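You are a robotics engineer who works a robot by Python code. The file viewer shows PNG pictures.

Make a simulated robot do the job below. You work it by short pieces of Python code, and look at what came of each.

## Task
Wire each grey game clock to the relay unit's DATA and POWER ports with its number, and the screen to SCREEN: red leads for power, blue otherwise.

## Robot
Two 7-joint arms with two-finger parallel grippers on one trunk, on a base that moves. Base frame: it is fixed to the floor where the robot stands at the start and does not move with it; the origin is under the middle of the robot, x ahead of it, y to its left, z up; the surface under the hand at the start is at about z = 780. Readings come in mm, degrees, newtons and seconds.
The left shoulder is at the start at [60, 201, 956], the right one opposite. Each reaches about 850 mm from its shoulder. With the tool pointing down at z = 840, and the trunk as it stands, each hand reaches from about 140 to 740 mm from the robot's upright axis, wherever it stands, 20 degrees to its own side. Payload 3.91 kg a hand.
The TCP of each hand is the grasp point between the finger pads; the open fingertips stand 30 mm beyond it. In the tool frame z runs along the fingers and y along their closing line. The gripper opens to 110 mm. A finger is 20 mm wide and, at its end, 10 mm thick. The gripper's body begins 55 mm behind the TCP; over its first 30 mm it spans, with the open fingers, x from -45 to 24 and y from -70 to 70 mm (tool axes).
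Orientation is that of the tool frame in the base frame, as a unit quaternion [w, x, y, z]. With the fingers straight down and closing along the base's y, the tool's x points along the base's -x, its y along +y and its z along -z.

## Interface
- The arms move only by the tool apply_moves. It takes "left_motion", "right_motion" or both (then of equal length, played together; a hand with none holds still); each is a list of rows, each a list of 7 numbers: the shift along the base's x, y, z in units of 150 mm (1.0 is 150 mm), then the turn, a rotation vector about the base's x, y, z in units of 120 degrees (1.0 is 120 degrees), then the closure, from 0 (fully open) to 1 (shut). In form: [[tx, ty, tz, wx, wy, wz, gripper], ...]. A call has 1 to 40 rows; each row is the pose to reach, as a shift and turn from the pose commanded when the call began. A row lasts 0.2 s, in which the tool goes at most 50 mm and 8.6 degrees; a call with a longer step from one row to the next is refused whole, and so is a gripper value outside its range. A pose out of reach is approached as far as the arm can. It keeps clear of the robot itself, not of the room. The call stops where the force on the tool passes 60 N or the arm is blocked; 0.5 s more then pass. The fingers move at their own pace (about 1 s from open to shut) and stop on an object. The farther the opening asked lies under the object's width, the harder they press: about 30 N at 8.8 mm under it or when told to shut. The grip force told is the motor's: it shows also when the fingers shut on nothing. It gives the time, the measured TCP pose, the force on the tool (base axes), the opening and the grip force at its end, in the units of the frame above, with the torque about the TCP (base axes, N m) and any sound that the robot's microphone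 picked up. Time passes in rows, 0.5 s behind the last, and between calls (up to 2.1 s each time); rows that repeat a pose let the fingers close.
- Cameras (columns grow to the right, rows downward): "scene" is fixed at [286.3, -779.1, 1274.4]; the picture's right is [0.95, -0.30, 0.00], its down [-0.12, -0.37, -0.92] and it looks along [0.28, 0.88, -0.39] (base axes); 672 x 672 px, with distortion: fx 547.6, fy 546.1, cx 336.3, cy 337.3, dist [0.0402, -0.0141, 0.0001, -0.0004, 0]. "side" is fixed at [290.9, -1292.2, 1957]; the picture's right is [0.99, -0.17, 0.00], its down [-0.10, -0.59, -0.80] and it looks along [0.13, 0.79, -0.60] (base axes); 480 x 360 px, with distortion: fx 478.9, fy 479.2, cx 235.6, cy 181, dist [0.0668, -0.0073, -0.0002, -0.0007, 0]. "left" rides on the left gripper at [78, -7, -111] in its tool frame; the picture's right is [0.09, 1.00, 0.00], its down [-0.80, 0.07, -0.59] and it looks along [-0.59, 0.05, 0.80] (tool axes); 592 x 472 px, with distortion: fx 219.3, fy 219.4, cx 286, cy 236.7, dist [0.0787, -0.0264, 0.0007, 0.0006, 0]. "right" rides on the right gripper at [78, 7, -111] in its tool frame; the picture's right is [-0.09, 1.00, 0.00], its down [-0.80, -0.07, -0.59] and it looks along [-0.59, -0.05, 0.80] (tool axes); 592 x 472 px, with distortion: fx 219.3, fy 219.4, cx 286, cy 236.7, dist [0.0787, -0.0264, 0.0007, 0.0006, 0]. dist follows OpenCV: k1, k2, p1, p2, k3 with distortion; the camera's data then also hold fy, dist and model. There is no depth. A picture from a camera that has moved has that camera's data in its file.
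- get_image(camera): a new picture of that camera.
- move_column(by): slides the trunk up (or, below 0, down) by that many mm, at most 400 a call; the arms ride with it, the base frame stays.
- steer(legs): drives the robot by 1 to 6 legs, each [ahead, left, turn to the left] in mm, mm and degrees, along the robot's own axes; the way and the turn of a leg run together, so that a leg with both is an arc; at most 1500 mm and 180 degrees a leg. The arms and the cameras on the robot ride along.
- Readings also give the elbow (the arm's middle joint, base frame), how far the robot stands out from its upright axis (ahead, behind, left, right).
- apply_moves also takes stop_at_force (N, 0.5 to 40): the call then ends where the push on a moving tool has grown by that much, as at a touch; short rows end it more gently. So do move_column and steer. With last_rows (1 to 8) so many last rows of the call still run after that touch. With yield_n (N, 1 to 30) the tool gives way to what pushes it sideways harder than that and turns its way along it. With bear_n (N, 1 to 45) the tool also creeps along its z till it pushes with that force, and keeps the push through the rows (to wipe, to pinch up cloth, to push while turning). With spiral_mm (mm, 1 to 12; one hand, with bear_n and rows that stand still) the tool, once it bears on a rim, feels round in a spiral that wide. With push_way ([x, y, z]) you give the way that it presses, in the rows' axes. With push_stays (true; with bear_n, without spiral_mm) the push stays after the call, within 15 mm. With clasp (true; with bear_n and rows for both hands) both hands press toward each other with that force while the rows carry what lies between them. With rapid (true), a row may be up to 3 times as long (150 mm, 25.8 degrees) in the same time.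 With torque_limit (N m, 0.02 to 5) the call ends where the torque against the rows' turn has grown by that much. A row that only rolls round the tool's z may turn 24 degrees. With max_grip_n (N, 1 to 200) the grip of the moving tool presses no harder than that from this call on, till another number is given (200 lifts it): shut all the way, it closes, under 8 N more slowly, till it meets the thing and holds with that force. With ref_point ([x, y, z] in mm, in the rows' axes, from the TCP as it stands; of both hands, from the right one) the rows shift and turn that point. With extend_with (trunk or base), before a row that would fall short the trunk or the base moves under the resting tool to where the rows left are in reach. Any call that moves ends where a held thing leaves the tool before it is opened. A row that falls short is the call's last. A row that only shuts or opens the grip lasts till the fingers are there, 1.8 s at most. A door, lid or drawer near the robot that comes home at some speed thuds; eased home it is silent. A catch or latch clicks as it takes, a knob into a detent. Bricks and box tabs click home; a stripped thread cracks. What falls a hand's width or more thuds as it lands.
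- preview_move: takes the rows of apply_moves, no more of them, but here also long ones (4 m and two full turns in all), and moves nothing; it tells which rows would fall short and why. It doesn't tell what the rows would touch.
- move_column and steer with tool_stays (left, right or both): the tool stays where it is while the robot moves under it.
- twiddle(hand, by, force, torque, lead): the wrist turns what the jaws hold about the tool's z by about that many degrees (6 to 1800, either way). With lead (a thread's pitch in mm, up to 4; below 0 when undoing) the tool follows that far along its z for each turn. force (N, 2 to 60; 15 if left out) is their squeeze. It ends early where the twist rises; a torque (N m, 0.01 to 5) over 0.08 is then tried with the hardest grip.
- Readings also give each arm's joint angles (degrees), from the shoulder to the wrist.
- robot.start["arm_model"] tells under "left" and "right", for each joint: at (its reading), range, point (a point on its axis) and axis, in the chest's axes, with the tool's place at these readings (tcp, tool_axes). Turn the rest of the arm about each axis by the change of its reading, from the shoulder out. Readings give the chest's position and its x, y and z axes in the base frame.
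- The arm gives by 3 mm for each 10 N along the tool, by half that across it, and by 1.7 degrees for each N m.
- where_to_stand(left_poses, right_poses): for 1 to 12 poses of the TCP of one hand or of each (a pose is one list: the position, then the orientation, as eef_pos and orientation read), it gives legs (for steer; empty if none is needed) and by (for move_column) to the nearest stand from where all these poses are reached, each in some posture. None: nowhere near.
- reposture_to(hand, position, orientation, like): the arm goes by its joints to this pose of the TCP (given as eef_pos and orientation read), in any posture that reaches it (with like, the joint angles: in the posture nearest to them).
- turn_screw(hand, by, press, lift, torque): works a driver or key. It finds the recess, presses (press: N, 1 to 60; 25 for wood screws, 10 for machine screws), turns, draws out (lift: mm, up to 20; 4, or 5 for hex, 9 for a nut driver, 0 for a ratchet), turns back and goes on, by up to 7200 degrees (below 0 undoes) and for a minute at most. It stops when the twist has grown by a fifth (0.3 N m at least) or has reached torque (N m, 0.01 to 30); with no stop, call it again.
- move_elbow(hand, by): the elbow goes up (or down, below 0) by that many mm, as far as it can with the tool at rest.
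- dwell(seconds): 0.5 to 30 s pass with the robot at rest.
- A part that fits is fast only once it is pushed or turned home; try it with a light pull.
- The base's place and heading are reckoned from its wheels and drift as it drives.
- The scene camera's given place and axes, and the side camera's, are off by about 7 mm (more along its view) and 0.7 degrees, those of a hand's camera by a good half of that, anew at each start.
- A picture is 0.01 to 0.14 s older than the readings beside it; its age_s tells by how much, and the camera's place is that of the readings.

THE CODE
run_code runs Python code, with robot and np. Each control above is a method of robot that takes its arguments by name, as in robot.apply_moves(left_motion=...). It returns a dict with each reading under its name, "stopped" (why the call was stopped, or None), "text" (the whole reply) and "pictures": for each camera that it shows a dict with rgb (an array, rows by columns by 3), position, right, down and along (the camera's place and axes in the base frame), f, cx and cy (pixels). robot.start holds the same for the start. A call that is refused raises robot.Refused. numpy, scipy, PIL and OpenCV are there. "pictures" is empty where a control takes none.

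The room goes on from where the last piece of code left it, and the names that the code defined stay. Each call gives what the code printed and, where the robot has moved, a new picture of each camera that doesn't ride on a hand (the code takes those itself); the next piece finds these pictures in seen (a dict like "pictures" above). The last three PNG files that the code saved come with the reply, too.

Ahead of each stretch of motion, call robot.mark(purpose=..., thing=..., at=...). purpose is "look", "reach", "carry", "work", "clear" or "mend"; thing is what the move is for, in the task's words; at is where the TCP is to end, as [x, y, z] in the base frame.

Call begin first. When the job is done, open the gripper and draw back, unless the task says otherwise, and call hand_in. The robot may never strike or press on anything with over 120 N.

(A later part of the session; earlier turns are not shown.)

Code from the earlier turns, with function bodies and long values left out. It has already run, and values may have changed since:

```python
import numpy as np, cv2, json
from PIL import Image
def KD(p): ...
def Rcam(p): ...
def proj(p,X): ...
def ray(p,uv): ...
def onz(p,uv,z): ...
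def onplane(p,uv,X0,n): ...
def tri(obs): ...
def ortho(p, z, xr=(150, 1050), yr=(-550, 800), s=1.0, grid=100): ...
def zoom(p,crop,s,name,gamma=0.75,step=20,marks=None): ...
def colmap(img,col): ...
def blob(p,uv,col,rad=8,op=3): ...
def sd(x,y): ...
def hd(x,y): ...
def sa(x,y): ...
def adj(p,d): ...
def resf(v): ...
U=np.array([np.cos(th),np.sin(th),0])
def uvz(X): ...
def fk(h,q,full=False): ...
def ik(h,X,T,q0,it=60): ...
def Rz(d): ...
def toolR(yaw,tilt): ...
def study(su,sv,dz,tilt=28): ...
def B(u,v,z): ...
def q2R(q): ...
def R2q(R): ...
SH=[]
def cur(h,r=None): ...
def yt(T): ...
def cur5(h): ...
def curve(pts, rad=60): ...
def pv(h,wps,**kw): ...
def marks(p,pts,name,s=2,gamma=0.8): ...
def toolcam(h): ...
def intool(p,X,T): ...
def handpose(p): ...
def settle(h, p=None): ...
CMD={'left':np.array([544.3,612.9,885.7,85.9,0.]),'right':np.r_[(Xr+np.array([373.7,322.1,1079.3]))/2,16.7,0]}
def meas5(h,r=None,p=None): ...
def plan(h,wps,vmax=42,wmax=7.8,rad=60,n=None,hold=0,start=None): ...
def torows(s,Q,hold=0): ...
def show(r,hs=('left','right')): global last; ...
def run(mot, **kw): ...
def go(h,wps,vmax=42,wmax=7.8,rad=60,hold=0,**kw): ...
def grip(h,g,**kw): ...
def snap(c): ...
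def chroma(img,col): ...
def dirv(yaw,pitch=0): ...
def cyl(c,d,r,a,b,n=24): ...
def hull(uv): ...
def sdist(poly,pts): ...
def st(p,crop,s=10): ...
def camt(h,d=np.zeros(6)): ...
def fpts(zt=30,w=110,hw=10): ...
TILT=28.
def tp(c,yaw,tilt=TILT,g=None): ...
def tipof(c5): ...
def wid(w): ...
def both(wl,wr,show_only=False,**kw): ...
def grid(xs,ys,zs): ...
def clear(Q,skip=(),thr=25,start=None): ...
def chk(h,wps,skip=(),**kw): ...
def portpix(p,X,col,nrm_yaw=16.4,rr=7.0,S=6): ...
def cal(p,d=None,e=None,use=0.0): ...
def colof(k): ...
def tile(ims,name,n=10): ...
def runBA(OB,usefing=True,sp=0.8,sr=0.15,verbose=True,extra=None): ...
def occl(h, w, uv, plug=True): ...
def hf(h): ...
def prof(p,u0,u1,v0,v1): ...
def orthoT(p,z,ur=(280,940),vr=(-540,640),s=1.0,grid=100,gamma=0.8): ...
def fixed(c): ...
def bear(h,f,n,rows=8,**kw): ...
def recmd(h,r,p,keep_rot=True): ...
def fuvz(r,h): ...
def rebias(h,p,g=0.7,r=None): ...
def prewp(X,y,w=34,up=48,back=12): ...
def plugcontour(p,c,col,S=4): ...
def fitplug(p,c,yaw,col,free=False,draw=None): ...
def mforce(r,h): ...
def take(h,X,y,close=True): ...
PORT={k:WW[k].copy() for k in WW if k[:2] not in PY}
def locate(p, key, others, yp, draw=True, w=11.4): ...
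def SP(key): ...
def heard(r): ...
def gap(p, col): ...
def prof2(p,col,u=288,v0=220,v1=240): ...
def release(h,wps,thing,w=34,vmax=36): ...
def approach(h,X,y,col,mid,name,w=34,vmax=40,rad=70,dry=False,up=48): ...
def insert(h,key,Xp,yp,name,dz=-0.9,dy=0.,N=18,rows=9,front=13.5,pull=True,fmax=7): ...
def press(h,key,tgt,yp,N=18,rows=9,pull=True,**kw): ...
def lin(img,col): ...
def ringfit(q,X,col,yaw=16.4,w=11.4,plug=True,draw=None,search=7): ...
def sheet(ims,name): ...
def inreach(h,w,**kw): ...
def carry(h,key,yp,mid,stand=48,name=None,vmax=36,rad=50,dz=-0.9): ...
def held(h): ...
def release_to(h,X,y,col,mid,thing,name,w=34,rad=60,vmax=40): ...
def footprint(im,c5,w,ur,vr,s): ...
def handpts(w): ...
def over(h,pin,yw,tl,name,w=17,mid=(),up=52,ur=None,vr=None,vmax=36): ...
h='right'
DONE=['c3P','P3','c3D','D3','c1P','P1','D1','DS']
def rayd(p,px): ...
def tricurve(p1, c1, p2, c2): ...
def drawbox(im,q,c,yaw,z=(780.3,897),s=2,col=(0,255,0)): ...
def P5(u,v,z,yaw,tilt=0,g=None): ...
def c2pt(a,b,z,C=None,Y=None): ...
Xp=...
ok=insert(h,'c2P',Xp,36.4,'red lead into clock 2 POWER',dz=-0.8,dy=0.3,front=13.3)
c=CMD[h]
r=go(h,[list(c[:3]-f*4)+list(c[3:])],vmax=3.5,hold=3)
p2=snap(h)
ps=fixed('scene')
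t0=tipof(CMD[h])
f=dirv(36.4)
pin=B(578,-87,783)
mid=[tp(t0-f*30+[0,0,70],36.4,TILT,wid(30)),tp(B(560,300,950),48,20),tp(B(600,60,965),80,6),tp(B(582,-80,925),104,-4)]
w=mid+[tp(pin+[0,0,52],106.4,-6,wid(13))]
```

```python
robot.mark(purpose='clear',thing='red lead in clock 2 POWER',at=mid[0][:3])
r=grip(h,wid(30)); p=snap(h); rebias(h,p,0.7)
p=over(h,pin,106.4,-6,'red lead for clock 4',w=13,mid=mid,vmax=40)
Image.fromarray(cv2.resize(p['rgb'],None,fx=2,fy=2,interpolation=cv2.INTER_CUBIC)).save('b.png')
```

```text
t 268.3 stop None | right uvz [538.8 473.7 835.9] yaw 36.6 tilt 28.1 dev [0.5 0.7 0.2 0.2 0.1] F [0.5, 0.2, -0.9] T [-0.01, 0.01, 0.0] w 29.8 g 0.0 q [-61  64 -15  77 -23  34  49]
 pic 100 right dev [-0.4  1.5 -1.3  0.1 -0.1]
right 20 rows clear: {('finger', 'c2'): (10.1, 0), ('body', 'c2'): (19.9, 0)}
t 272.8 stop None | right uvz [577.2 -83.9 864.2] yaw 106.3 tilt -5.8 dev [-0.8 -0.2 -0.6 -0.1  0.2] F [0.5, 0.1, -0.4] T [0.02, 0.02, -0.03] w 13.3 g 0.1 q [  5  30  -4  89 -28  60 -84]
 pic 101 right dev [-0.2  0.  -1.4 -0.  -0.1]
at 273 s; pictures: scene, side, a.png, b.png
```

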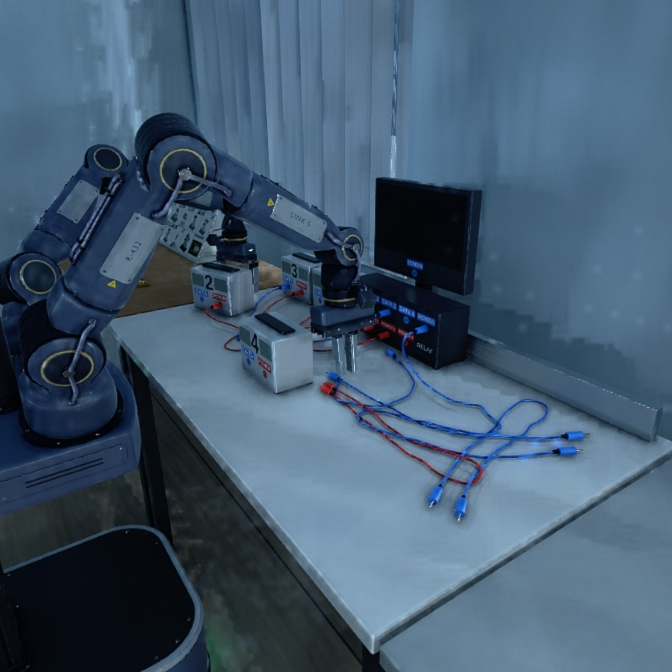

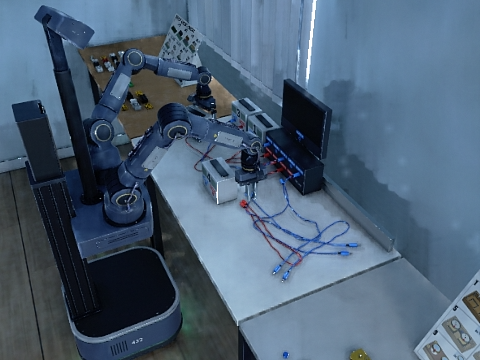

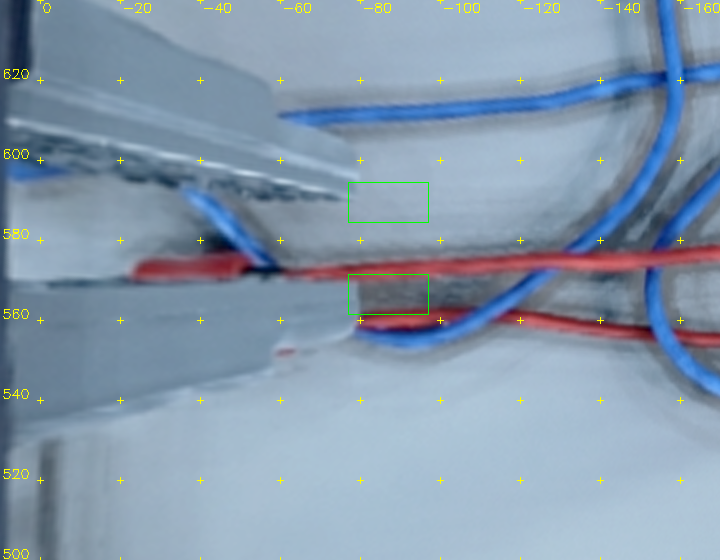

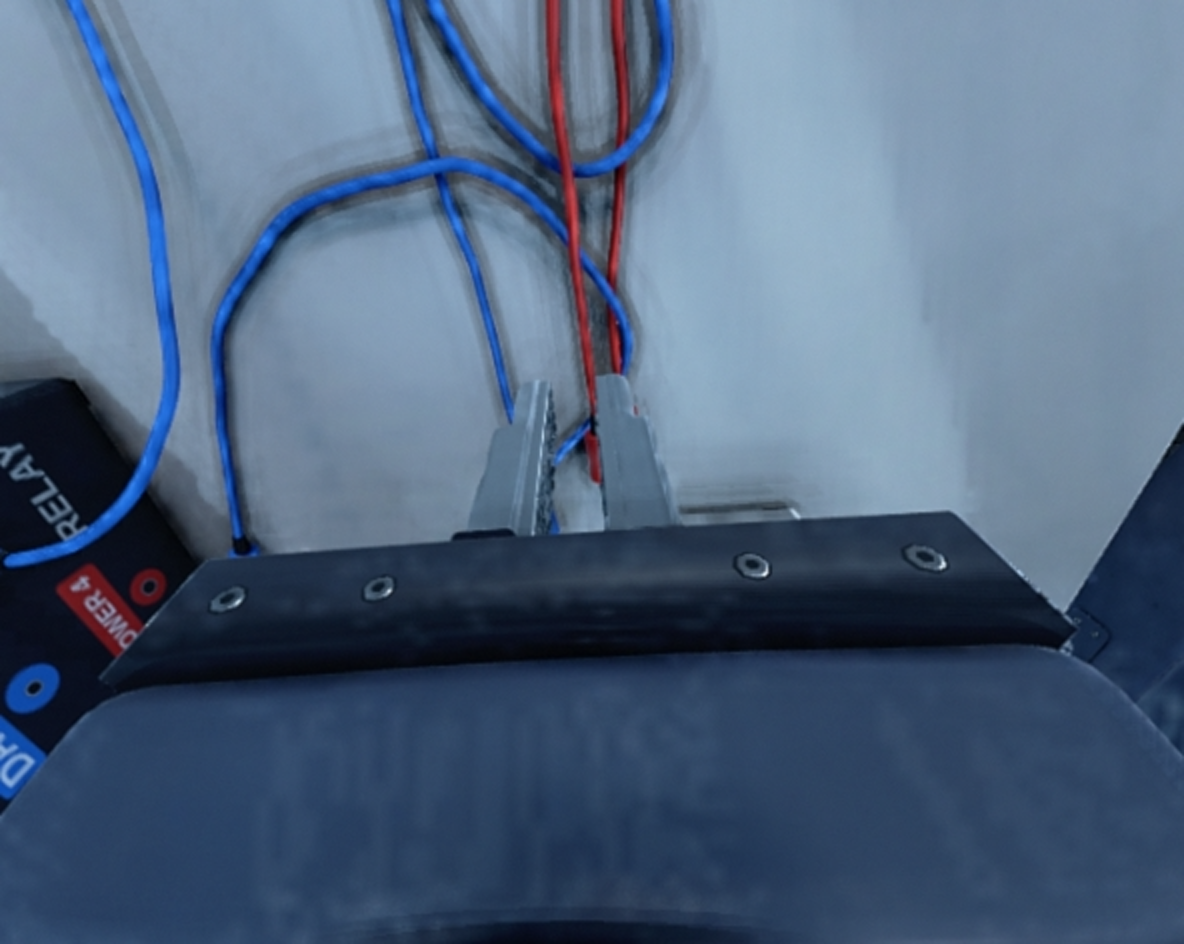

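```python
ps=fixed('scene'); q=cal(p,use=1)
print(tricurve(q,[(4,281),(40,270),(72,243),(85,190),(81,130),(70,70),(45,15)],ps,[(412,331),(404,336),(401,345),(403,355),(409,367),(417,378),(428,386),(442,395),(456,401),(470,403),(482,406)]).round(1))
print([uvz(onz(q,np.array(x,float),782.2)).round() for x in [(120,272),(111,215),(109,165),(125,130),(150,102),(185,90),(220,81),(255,92),(285,120)]])
pin=B(574.3,-87,784.3)
r=go(h,[tp(pin+[0,0,20],106.4,-6),tp(pin,106.4,-6)],vmax=15,rad=10,hold=3); print(mforce(r,h))
p=snap(h); Image.fromarray(st(p,(235,130,345,260),7)).save('a.png')
```

```text
[[ 758.4  -60.6  865.5    0. ]
 [ 735.5  -64.6  862.     0.1]
 [ 718.9  -75.7  850.     0. ]
 [ 701.  -106.6  840.     0.1]
 [ 726.  -137.1  790.5    0. ]
 [ 660.8 -160.8  859.     0.1]
 [ 702.9 -194.8  804.5    0.1]]
[array([770.,   1., 782.]), array([746., -66., 782.]), array([ 725., -110.,  782.]), array([ 700., -135.,  782.]), array([ 673., -151.,  782.]), array([ 645., -156.,  782.]), array([ 619., -159.,  782.]), array([ 596., -151.,  782.]), array([ 576., -132.,  782.])]
t 274.4 stop None | right uvz [575.1 -82.9 817.2] yaw 106.3 tilt -5.9 dev [ 0.5  1.1  3.1 -0.1  0.1] F [-0.6, -0.2, 6.9] T [-0.01, 0.15, 0.02] w 13.3 g 0.1 q [  7  34  -5  92 -29  53 -82]
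[0.14 0.11 7.49]
 pic 102 right dev [ 2.7  1.1  2.9 -0.1 -0. ]
at 274 s; pictures: scene, side, a.png
```

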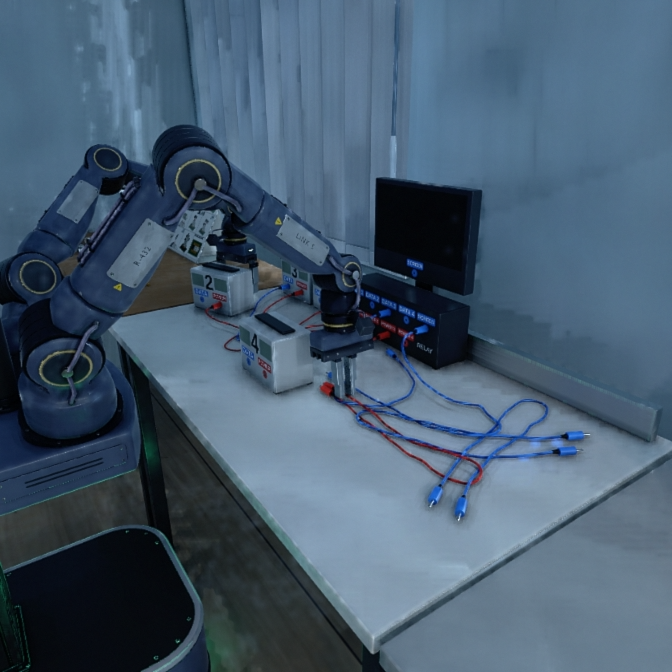

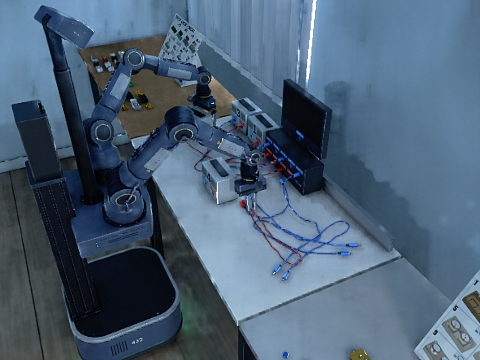

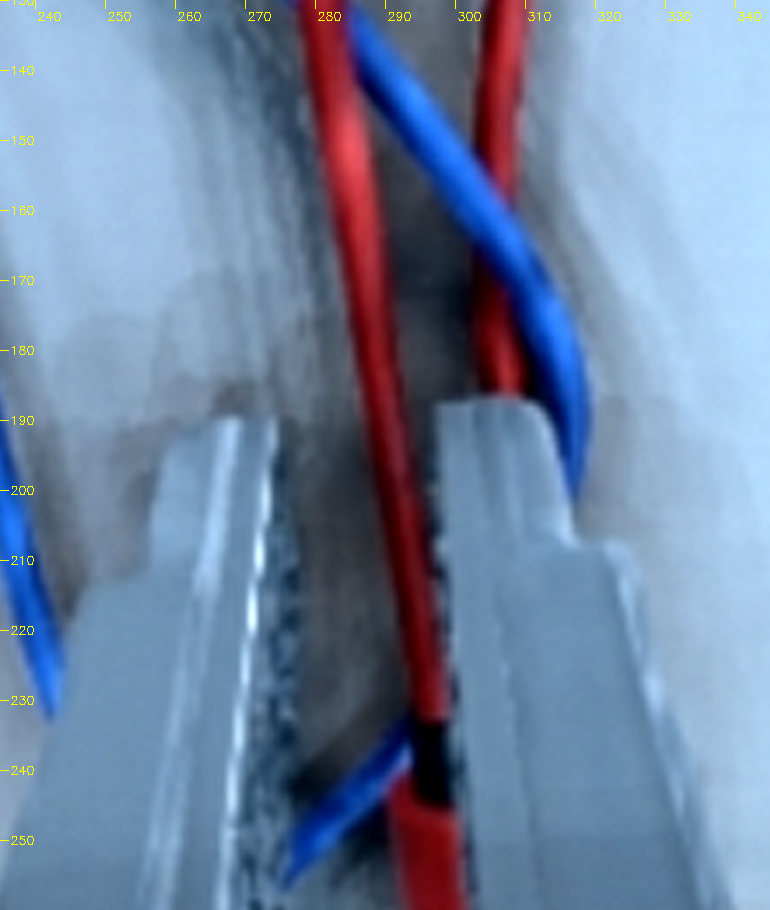

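```python
r=go(h,[tp(pin+U*1.5+[0,0,0.8],106.4,-6,1.0)],hold=4); print(mforce(r,h))
p=snap(h); Image.fromarray(st(p,(235,130,345,260),7)).save('a.png')
```

```text
t 275.5 stop None | right uvz [576.6 -83.6 815.3] yaw 106.4 tilt -5.8 dev [0.6 0.5 0.4 0.  0.2] F [1.0, -1.5, 2.9] T [0.0, 0.03, 0.0] w 3.1 g 30.2 q [  7  35  -5  91 -29  53 -82]
[-0.16 -0.46  2.64]
 pic 103 right dev [ 0.5  1.3  1.9 -0.   0.1]
at 276 s; pictures: scene, side, a.png
```

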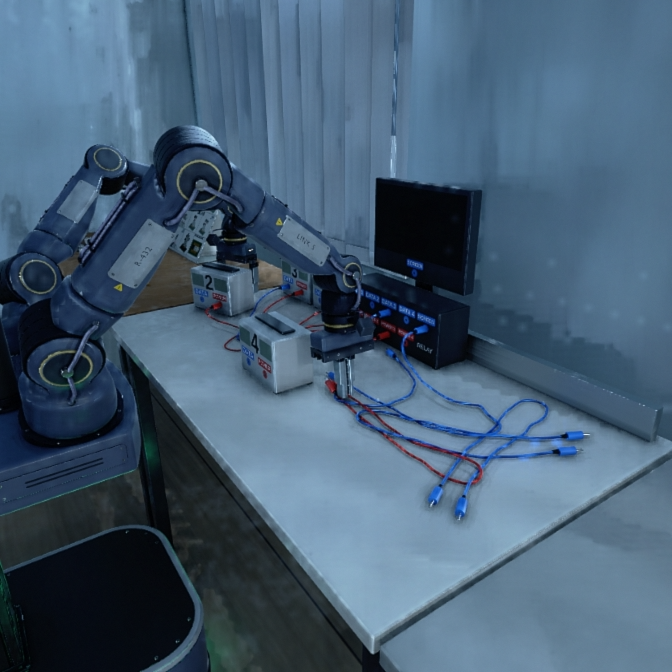

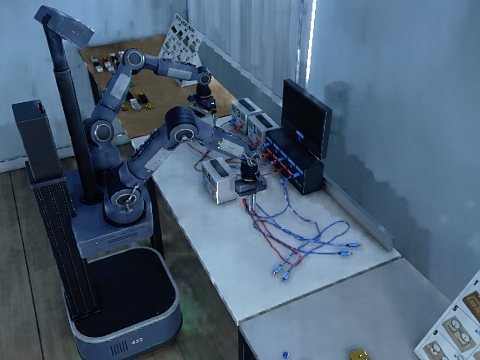

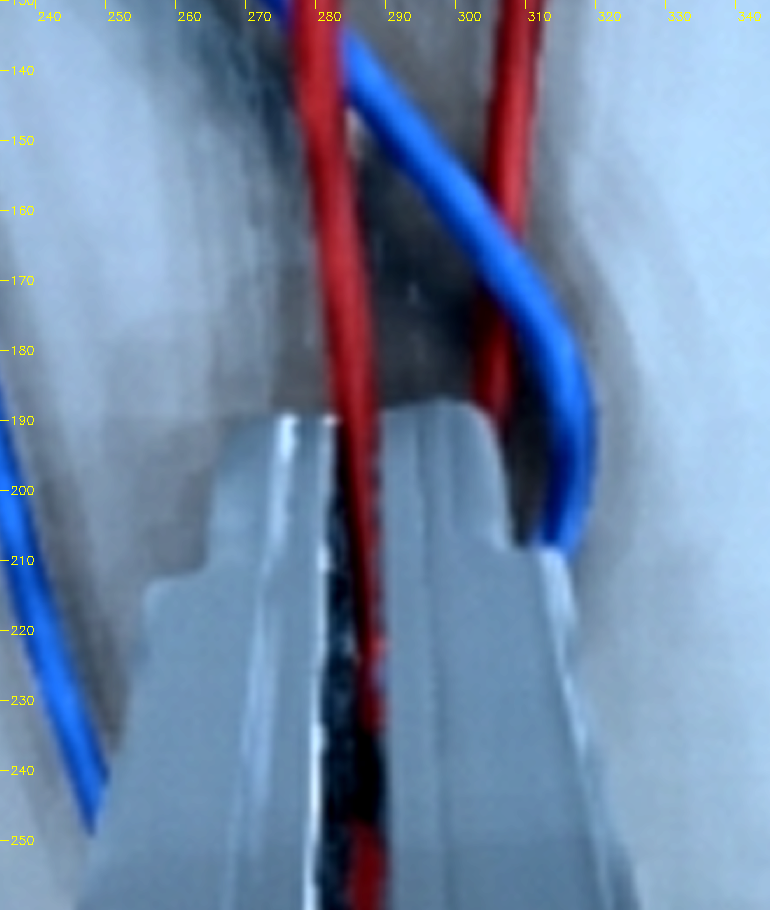

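```python
t0=tipof(CMD[h]); dest=B(503,-113,786)
w=[tp(t0+[0,0,42],106.4,-6),tp(dest+[0,0,40],127,-6),tp(dest,127,-6)]
print(chk(h,w,vmax=24,rad=22),inreach(h,w,vmax=24,rad=22))
robot.mark(purpose='carry',thing='red lead for clock 4, off the blue lead',at=w[-1][:3])
r=go(h,w,vmax=24,rad=22,hold=1)
p=snap(h); Image.fromarray(cv2.resize(p['rgb'],None,fx=2,fy=2,interpolation=cv2.INTER_CUBIC)).save('b.png')
ps=fixed('scene'); Image.fromarray(st(ps,(280,320,450,450),6.5)).save('a.png')
```

```text
right 8 rows clear: {('finger', 'table'): (4.5, 7)}
{('finger', 'table'): (4.5, 7)} True
t 277.6 stop None | right uvz [ 500.6 -110.2  815.6] yaw 127.0 tilt -5.8 dev [-1.2 -0.5 -0.2 -0.   0.2] F [-0.1, 0.2, -0.4] T [0.0, 0.0, 0.03] w 2.8 g 29.7 q [  14   24   -3  108  -34   44 -103]
 pic 104 right dev [-1.  -1.   0.9 -0.1 -0.1]
at 279 s; pictures: scene, side, b.png, a.png
```

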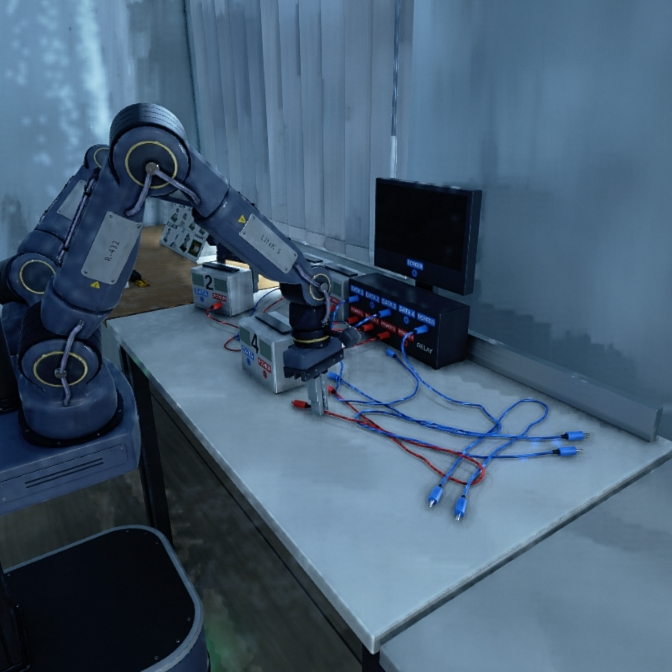

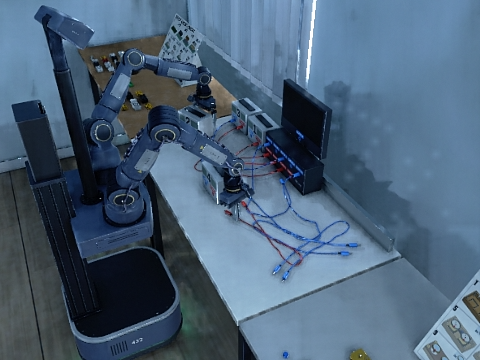

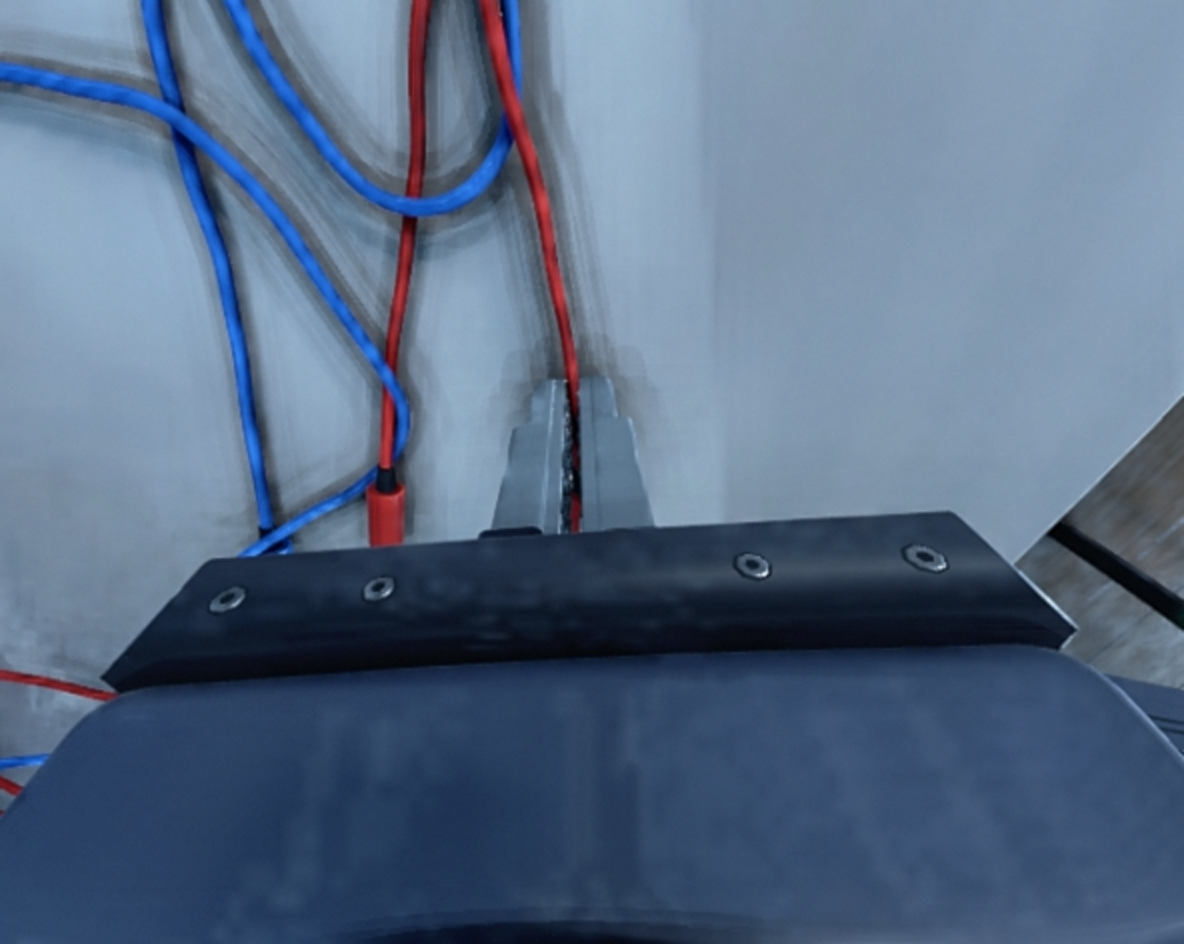

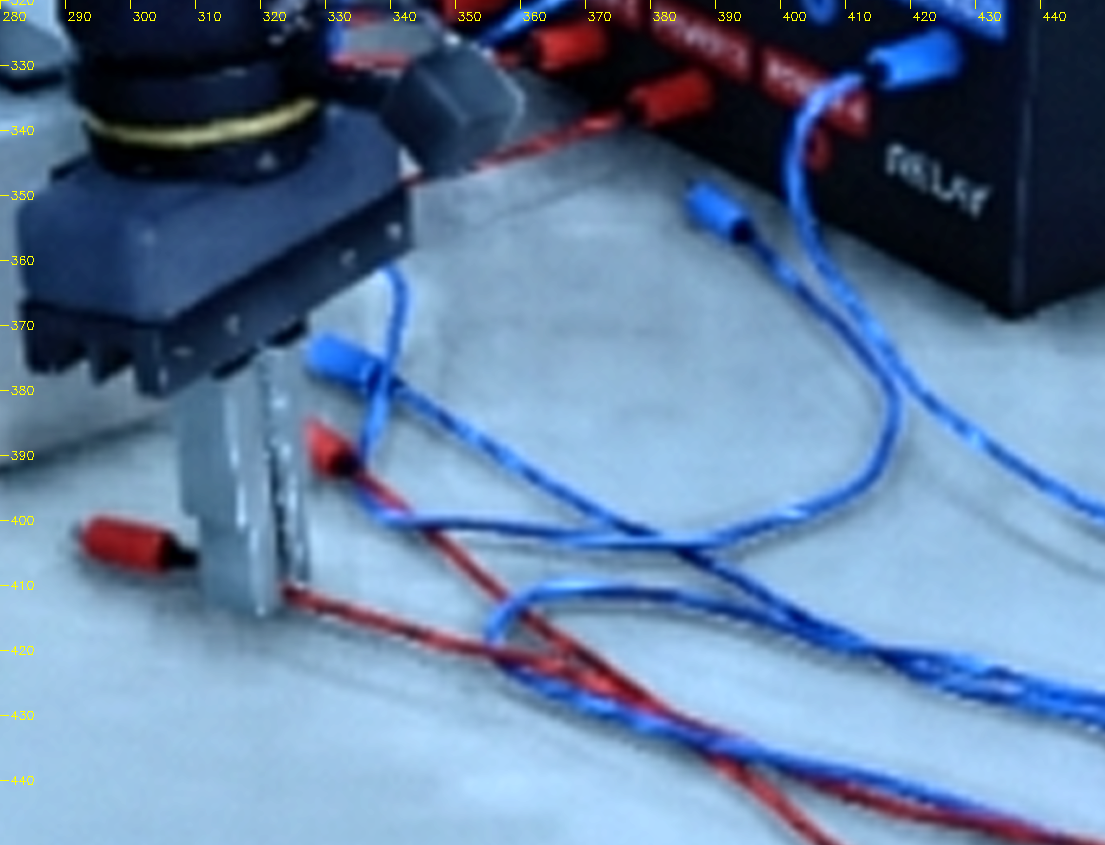

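```python
ps=fixed('scene'); Image.fromarray(orthoT(ps,784,(440,900),(-520,-200),2.4,grid=20)).save('c.png')
X=B(517,-394,786.6); y=-134
t0=tipof(CMD[h])
mid=[tp(t0+[0,0,60],120,-4,wid(26)),tp(B(520,-230,890),10,8),tp(B(535,-350,865),-100,22)]
w=mid+[prewp(X,y)]
print(chk(h,w,rad=50,vmax=40),inreach(h,w+[tp(X,y)],rad=50,vmax=40))
```

```text
right 36 rows clear: {('finger', 'table'): (11.7, 0)}
{('finger', 'table'): (11.7, 0)} True
at 280 s; pictures: scene, side, c.png
```

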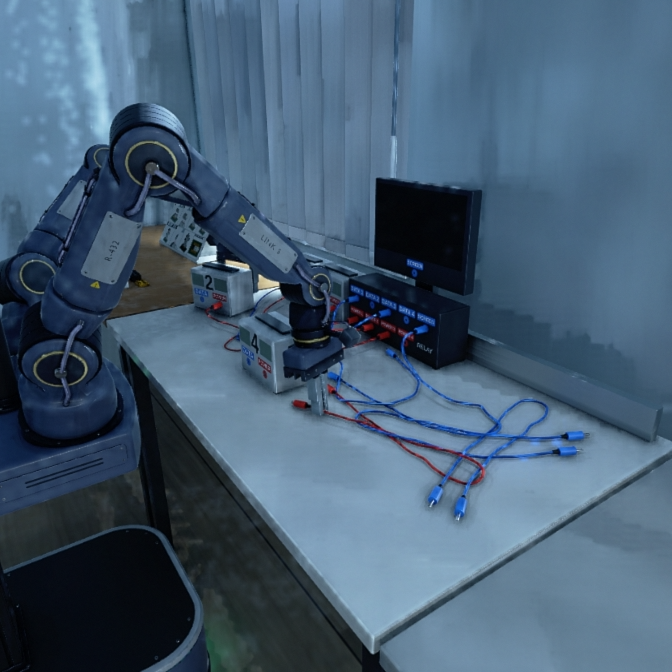

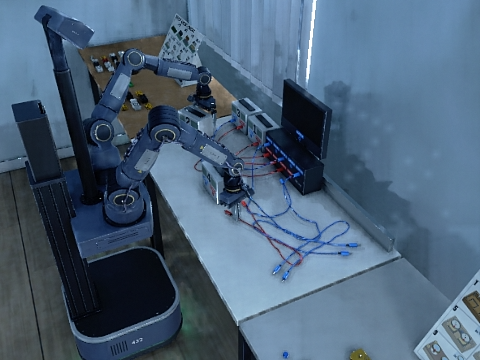

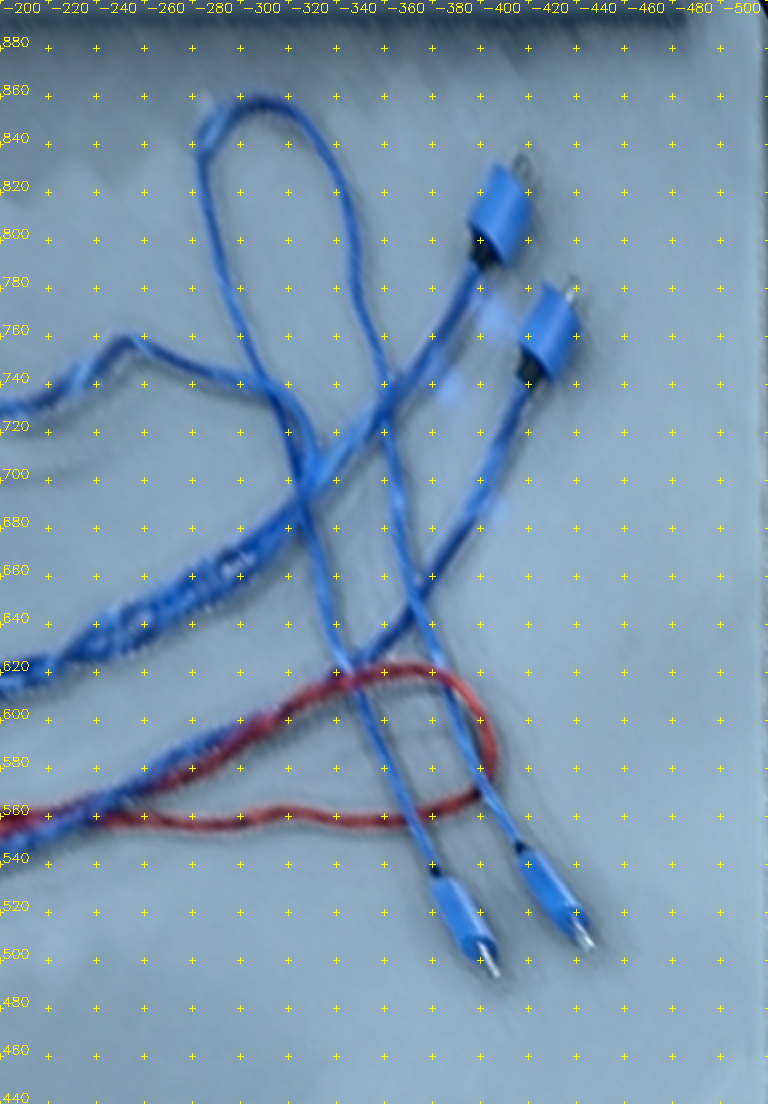

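```python
robot.mark(purpose='clear',thing='red lead for clock 4',at=mid[0][:3])
grip(h,wid(18))
X=B(518,-391,786.6)
X,y=approach(h,X,y,'b',mid,'blue lead for clock 2',w=28,rad=50)
p=SH[-1]; Image.fromarray(cv2.resize(p['rgb'],None,fx=2,fy=2,interpolation=cv2.INTER_CUBIC)).save('b.png')
```

```text
t 280.6 stop None | right uvz [ 501.  -110.4  815.9] yaw 126.9 tilt -5.8 dev [-0.8 -0.6  0.1 -0.1  0.2] F [-0.4, 0.6, -0.1] T [-0.03, 0.0, -0.01] w 17.9 g 0.0 q [  14   24   -3  108  -34   44 -103]
right 36 rows clear: {('finger', 'table'): (11.7, 0)}
  every row is in reach
t 289.2 stop None | right uvz [ 540.1 -379.3  861.5] yaw -134.0 tilt 27.9 dev [-0.2 -1.3  0.4 -0.  -0.1] F [0.1, 0.6, 0.0] T [0.02, 0.03, -0.01] w 30.2 g 0.1 q [ 18  59 -54  37   4  89 106]
 pic 105 right dev [ 1.9  0.2 -0.8 -0.1 -0.1]
  plug [ 512.73 -395.79  786.6 ] [-135.71    0.64    0.22] shift [6.9 1.6 0. ]
at 289 s; pictures: scene, side, a.png, b.png
```

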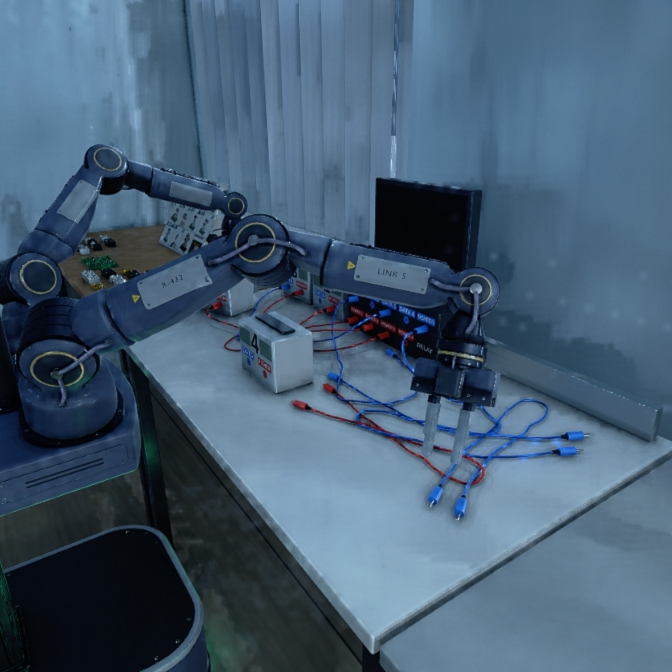

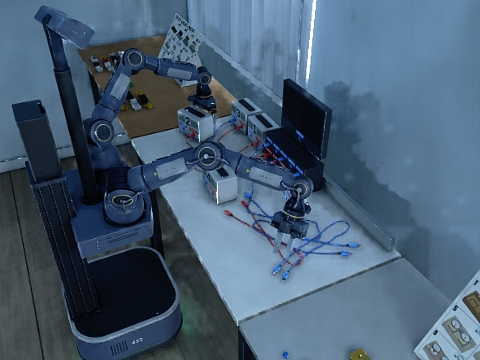

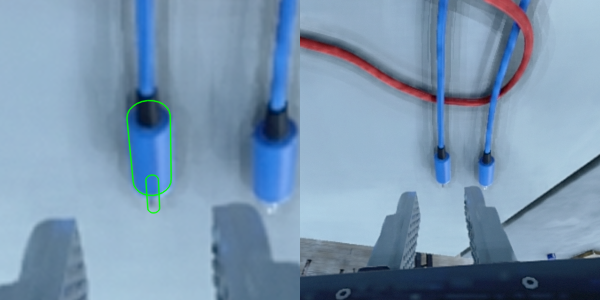

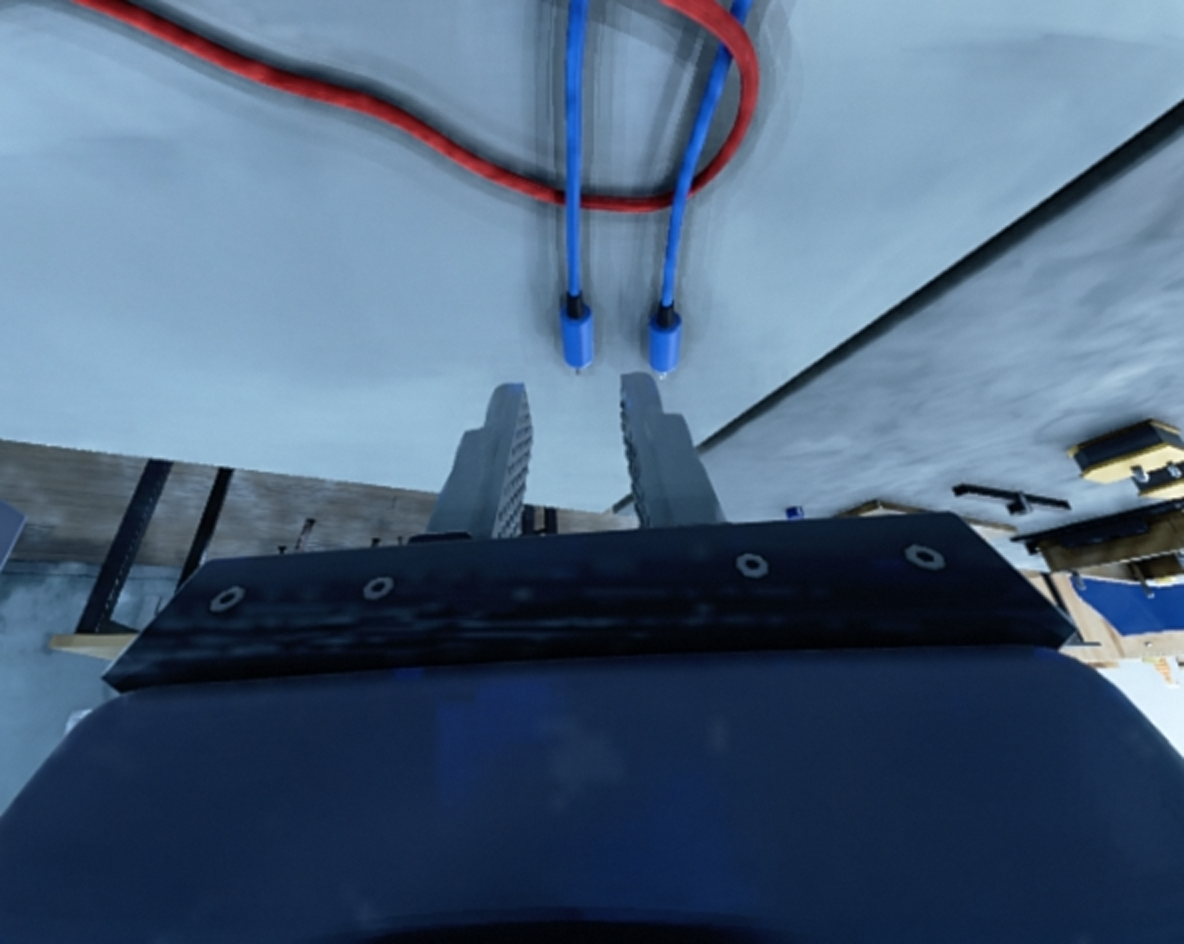

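```python
p=take(h,X,y); print(held(h)); sheet([st(p,(235,150,345,260),6)],'a.png')
t0=tipof(CMD[h]); y0=CMD[h][3]
w1=[tp(t0+dirv(y0)*40+[0,0,35],y0),tp(B(350,-440,900),y0-4),tp(B(150,-450,1090),y0-10)]
print(chk(h,w1,rad=50,vmax=30),inreach(h,w1,rad=50,vmax=30))
```

```text
t 290.9 stop None | right uvz [ 526.4 -391.   812.1] yaw -135.6 tilt 28.0 dev [ 1.7 -1.4  0.9  0.2 -0. ] F [-0.5, -0.4, 1.3] T [-0.06, 0.0, 0.0] w 28.0 g 0.2 q [ 21  62 -53  40   5  83 107]
  Fz 1.18
t 292.3 stop None | right uvz [ 526.1 -389.5  810.6] yaw -135.6 tilt 28.1 dev [ 1.  -0.  -1.   0.1  0.1] F [0.0, 1.2, 0.8] T [0.01, 0.0, -0.01] w 11.1 g 29.9 q [ 21  62 -53  40   5  83 107]
  tip z 785.0660714285715
 pic 106 right dev [ 1.2  0.3 -0.3  0.1 -0. ]
True
right 18 rows clear: {('finger', 'table'): (3.4, 0)}
{('finger', 'table'): (3.4, 0)} True
at 292 s; pictures: scene, side, a.png
```

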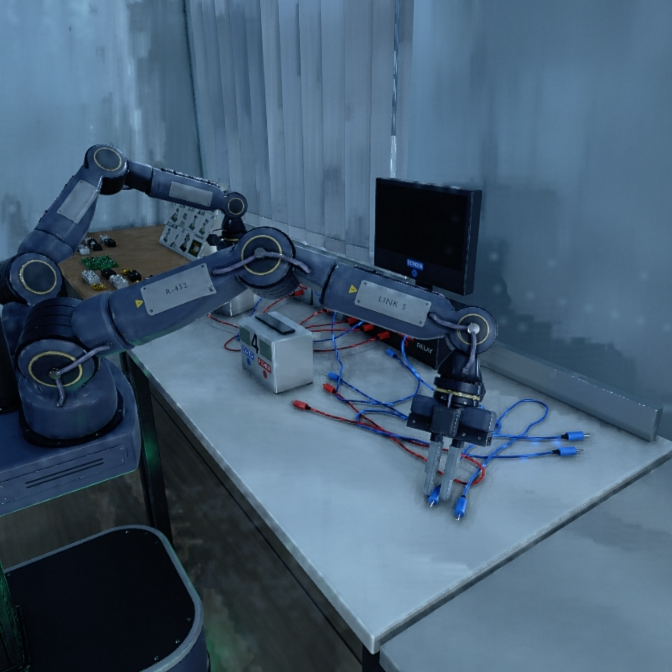

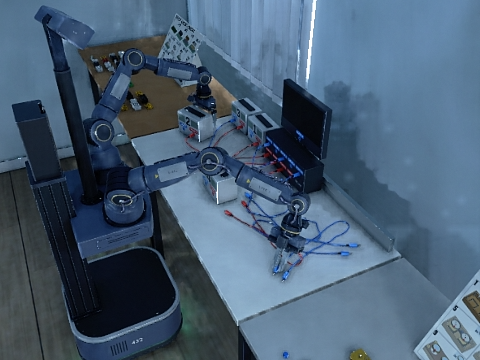

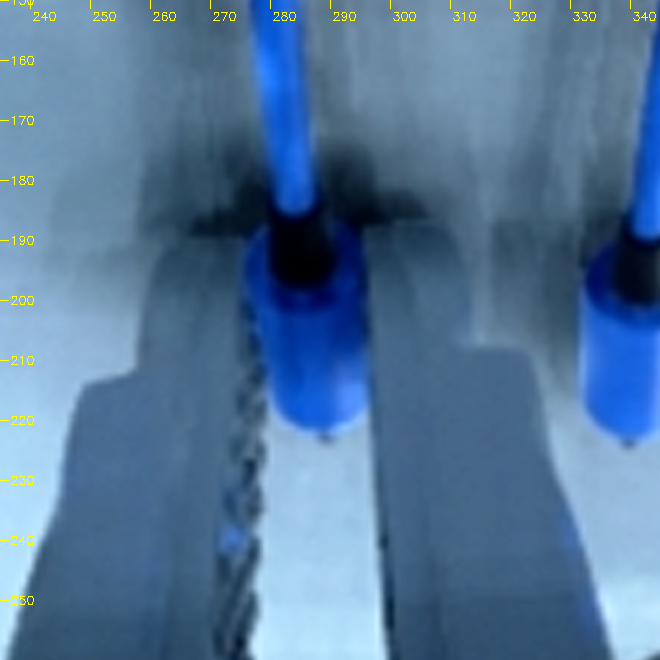

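```python
robot.mark(purpose='carry',thing='blue lead for clock 2, drawn out from under the heap',at=tp(PORT['D2']-dirv(16.7)*14,16.7)[:3])
r=go(h,[w1[0],tp(B(290,-443,920),y0-6)],rad=50,vmax=30)
ps=fixed('scene'); pd_=fixed('side')
Image.fromarray(orthoT(ps,783,(300,900),(-520,100),1.6,grid=50)).save('a.png')
Image.fromarray(st(pd_,(200,160,380,320),6)).save('b.png')
```

```text
t 295.4 stop None | right uvz [ 303.  -441.1  946. ] yaw -141.9 tilt 27.9 dev [ 0.9 -3.2 -0.5 -0.2 -0.1] F [-1.2, -0.3, -0.2] T [0.0, 0.02, 0.02] w 11.1 g 30.0 q [ 19  33 -64  68  -5  74  91]
at 296 s; pictures: scene, side, a.png, b.png
```

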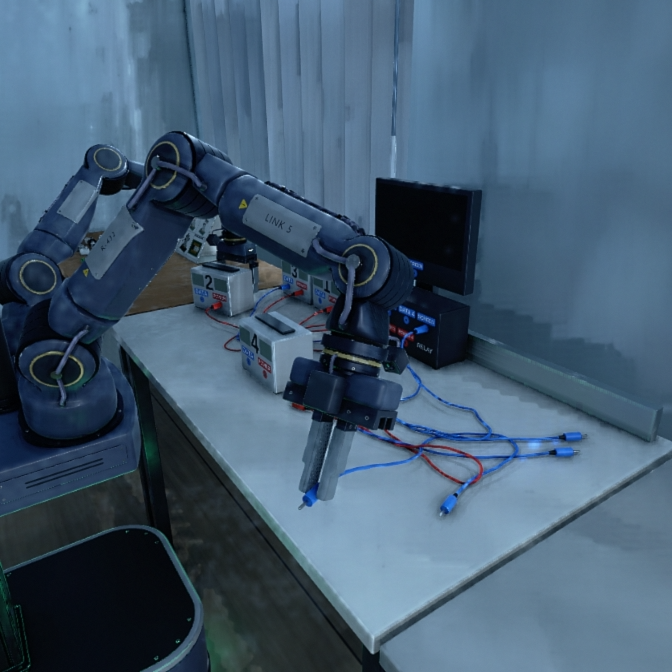

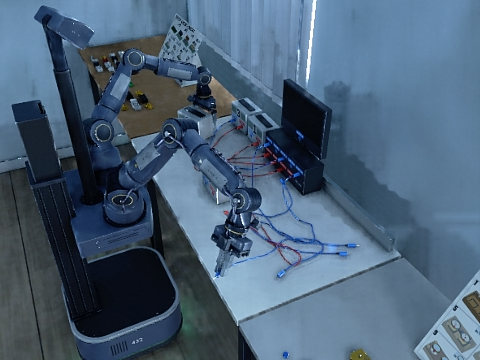

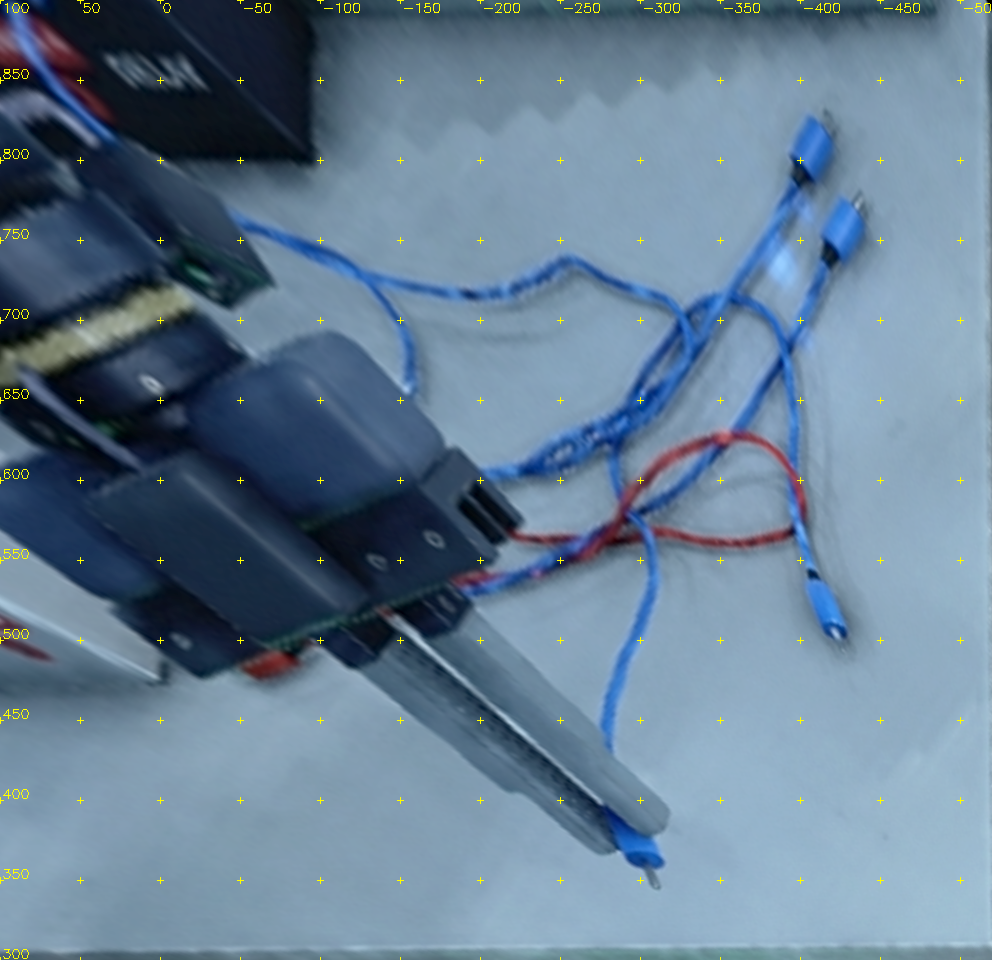

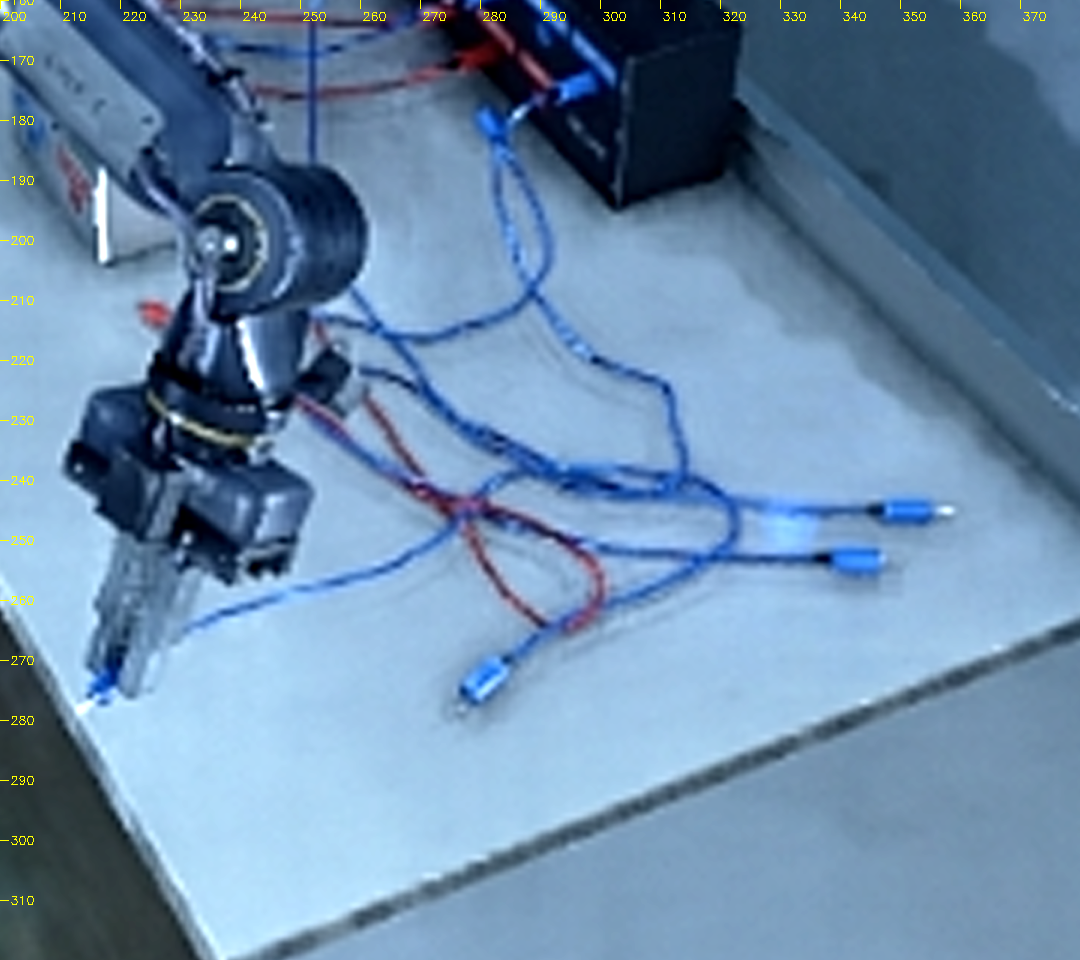

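```python
w=[tp(B(110,-470,1075),y0-10)]; print(inreach(h,w,vmax=30))
r=go(h,w,vmax=30)
ps=fixed('scene'); pd_=fixed('side')
Image.fromarray(orthoT(ps,783,(300,900),(-520,100),1.6,grid=50)).save('a.png')
Image.fromarray(st(pd_,(160,160,380,320),5)).save('b.png')
```

```text
True
t 300.5 stop None | right uvz [ 123.6 -464.7 1100. ] yaw -145.9 tilt 28.0 dev [-0.1  1.  -1.5 -0.1 -0. ] F [0.4, 0.6, 0.2] T [0.01, -0.01, 0.01] w 11.1 g 30.3 q [ 35  18 -68  53  -6  88  69]
at 301 s; pictures: scene, side, a.png, b.png
```

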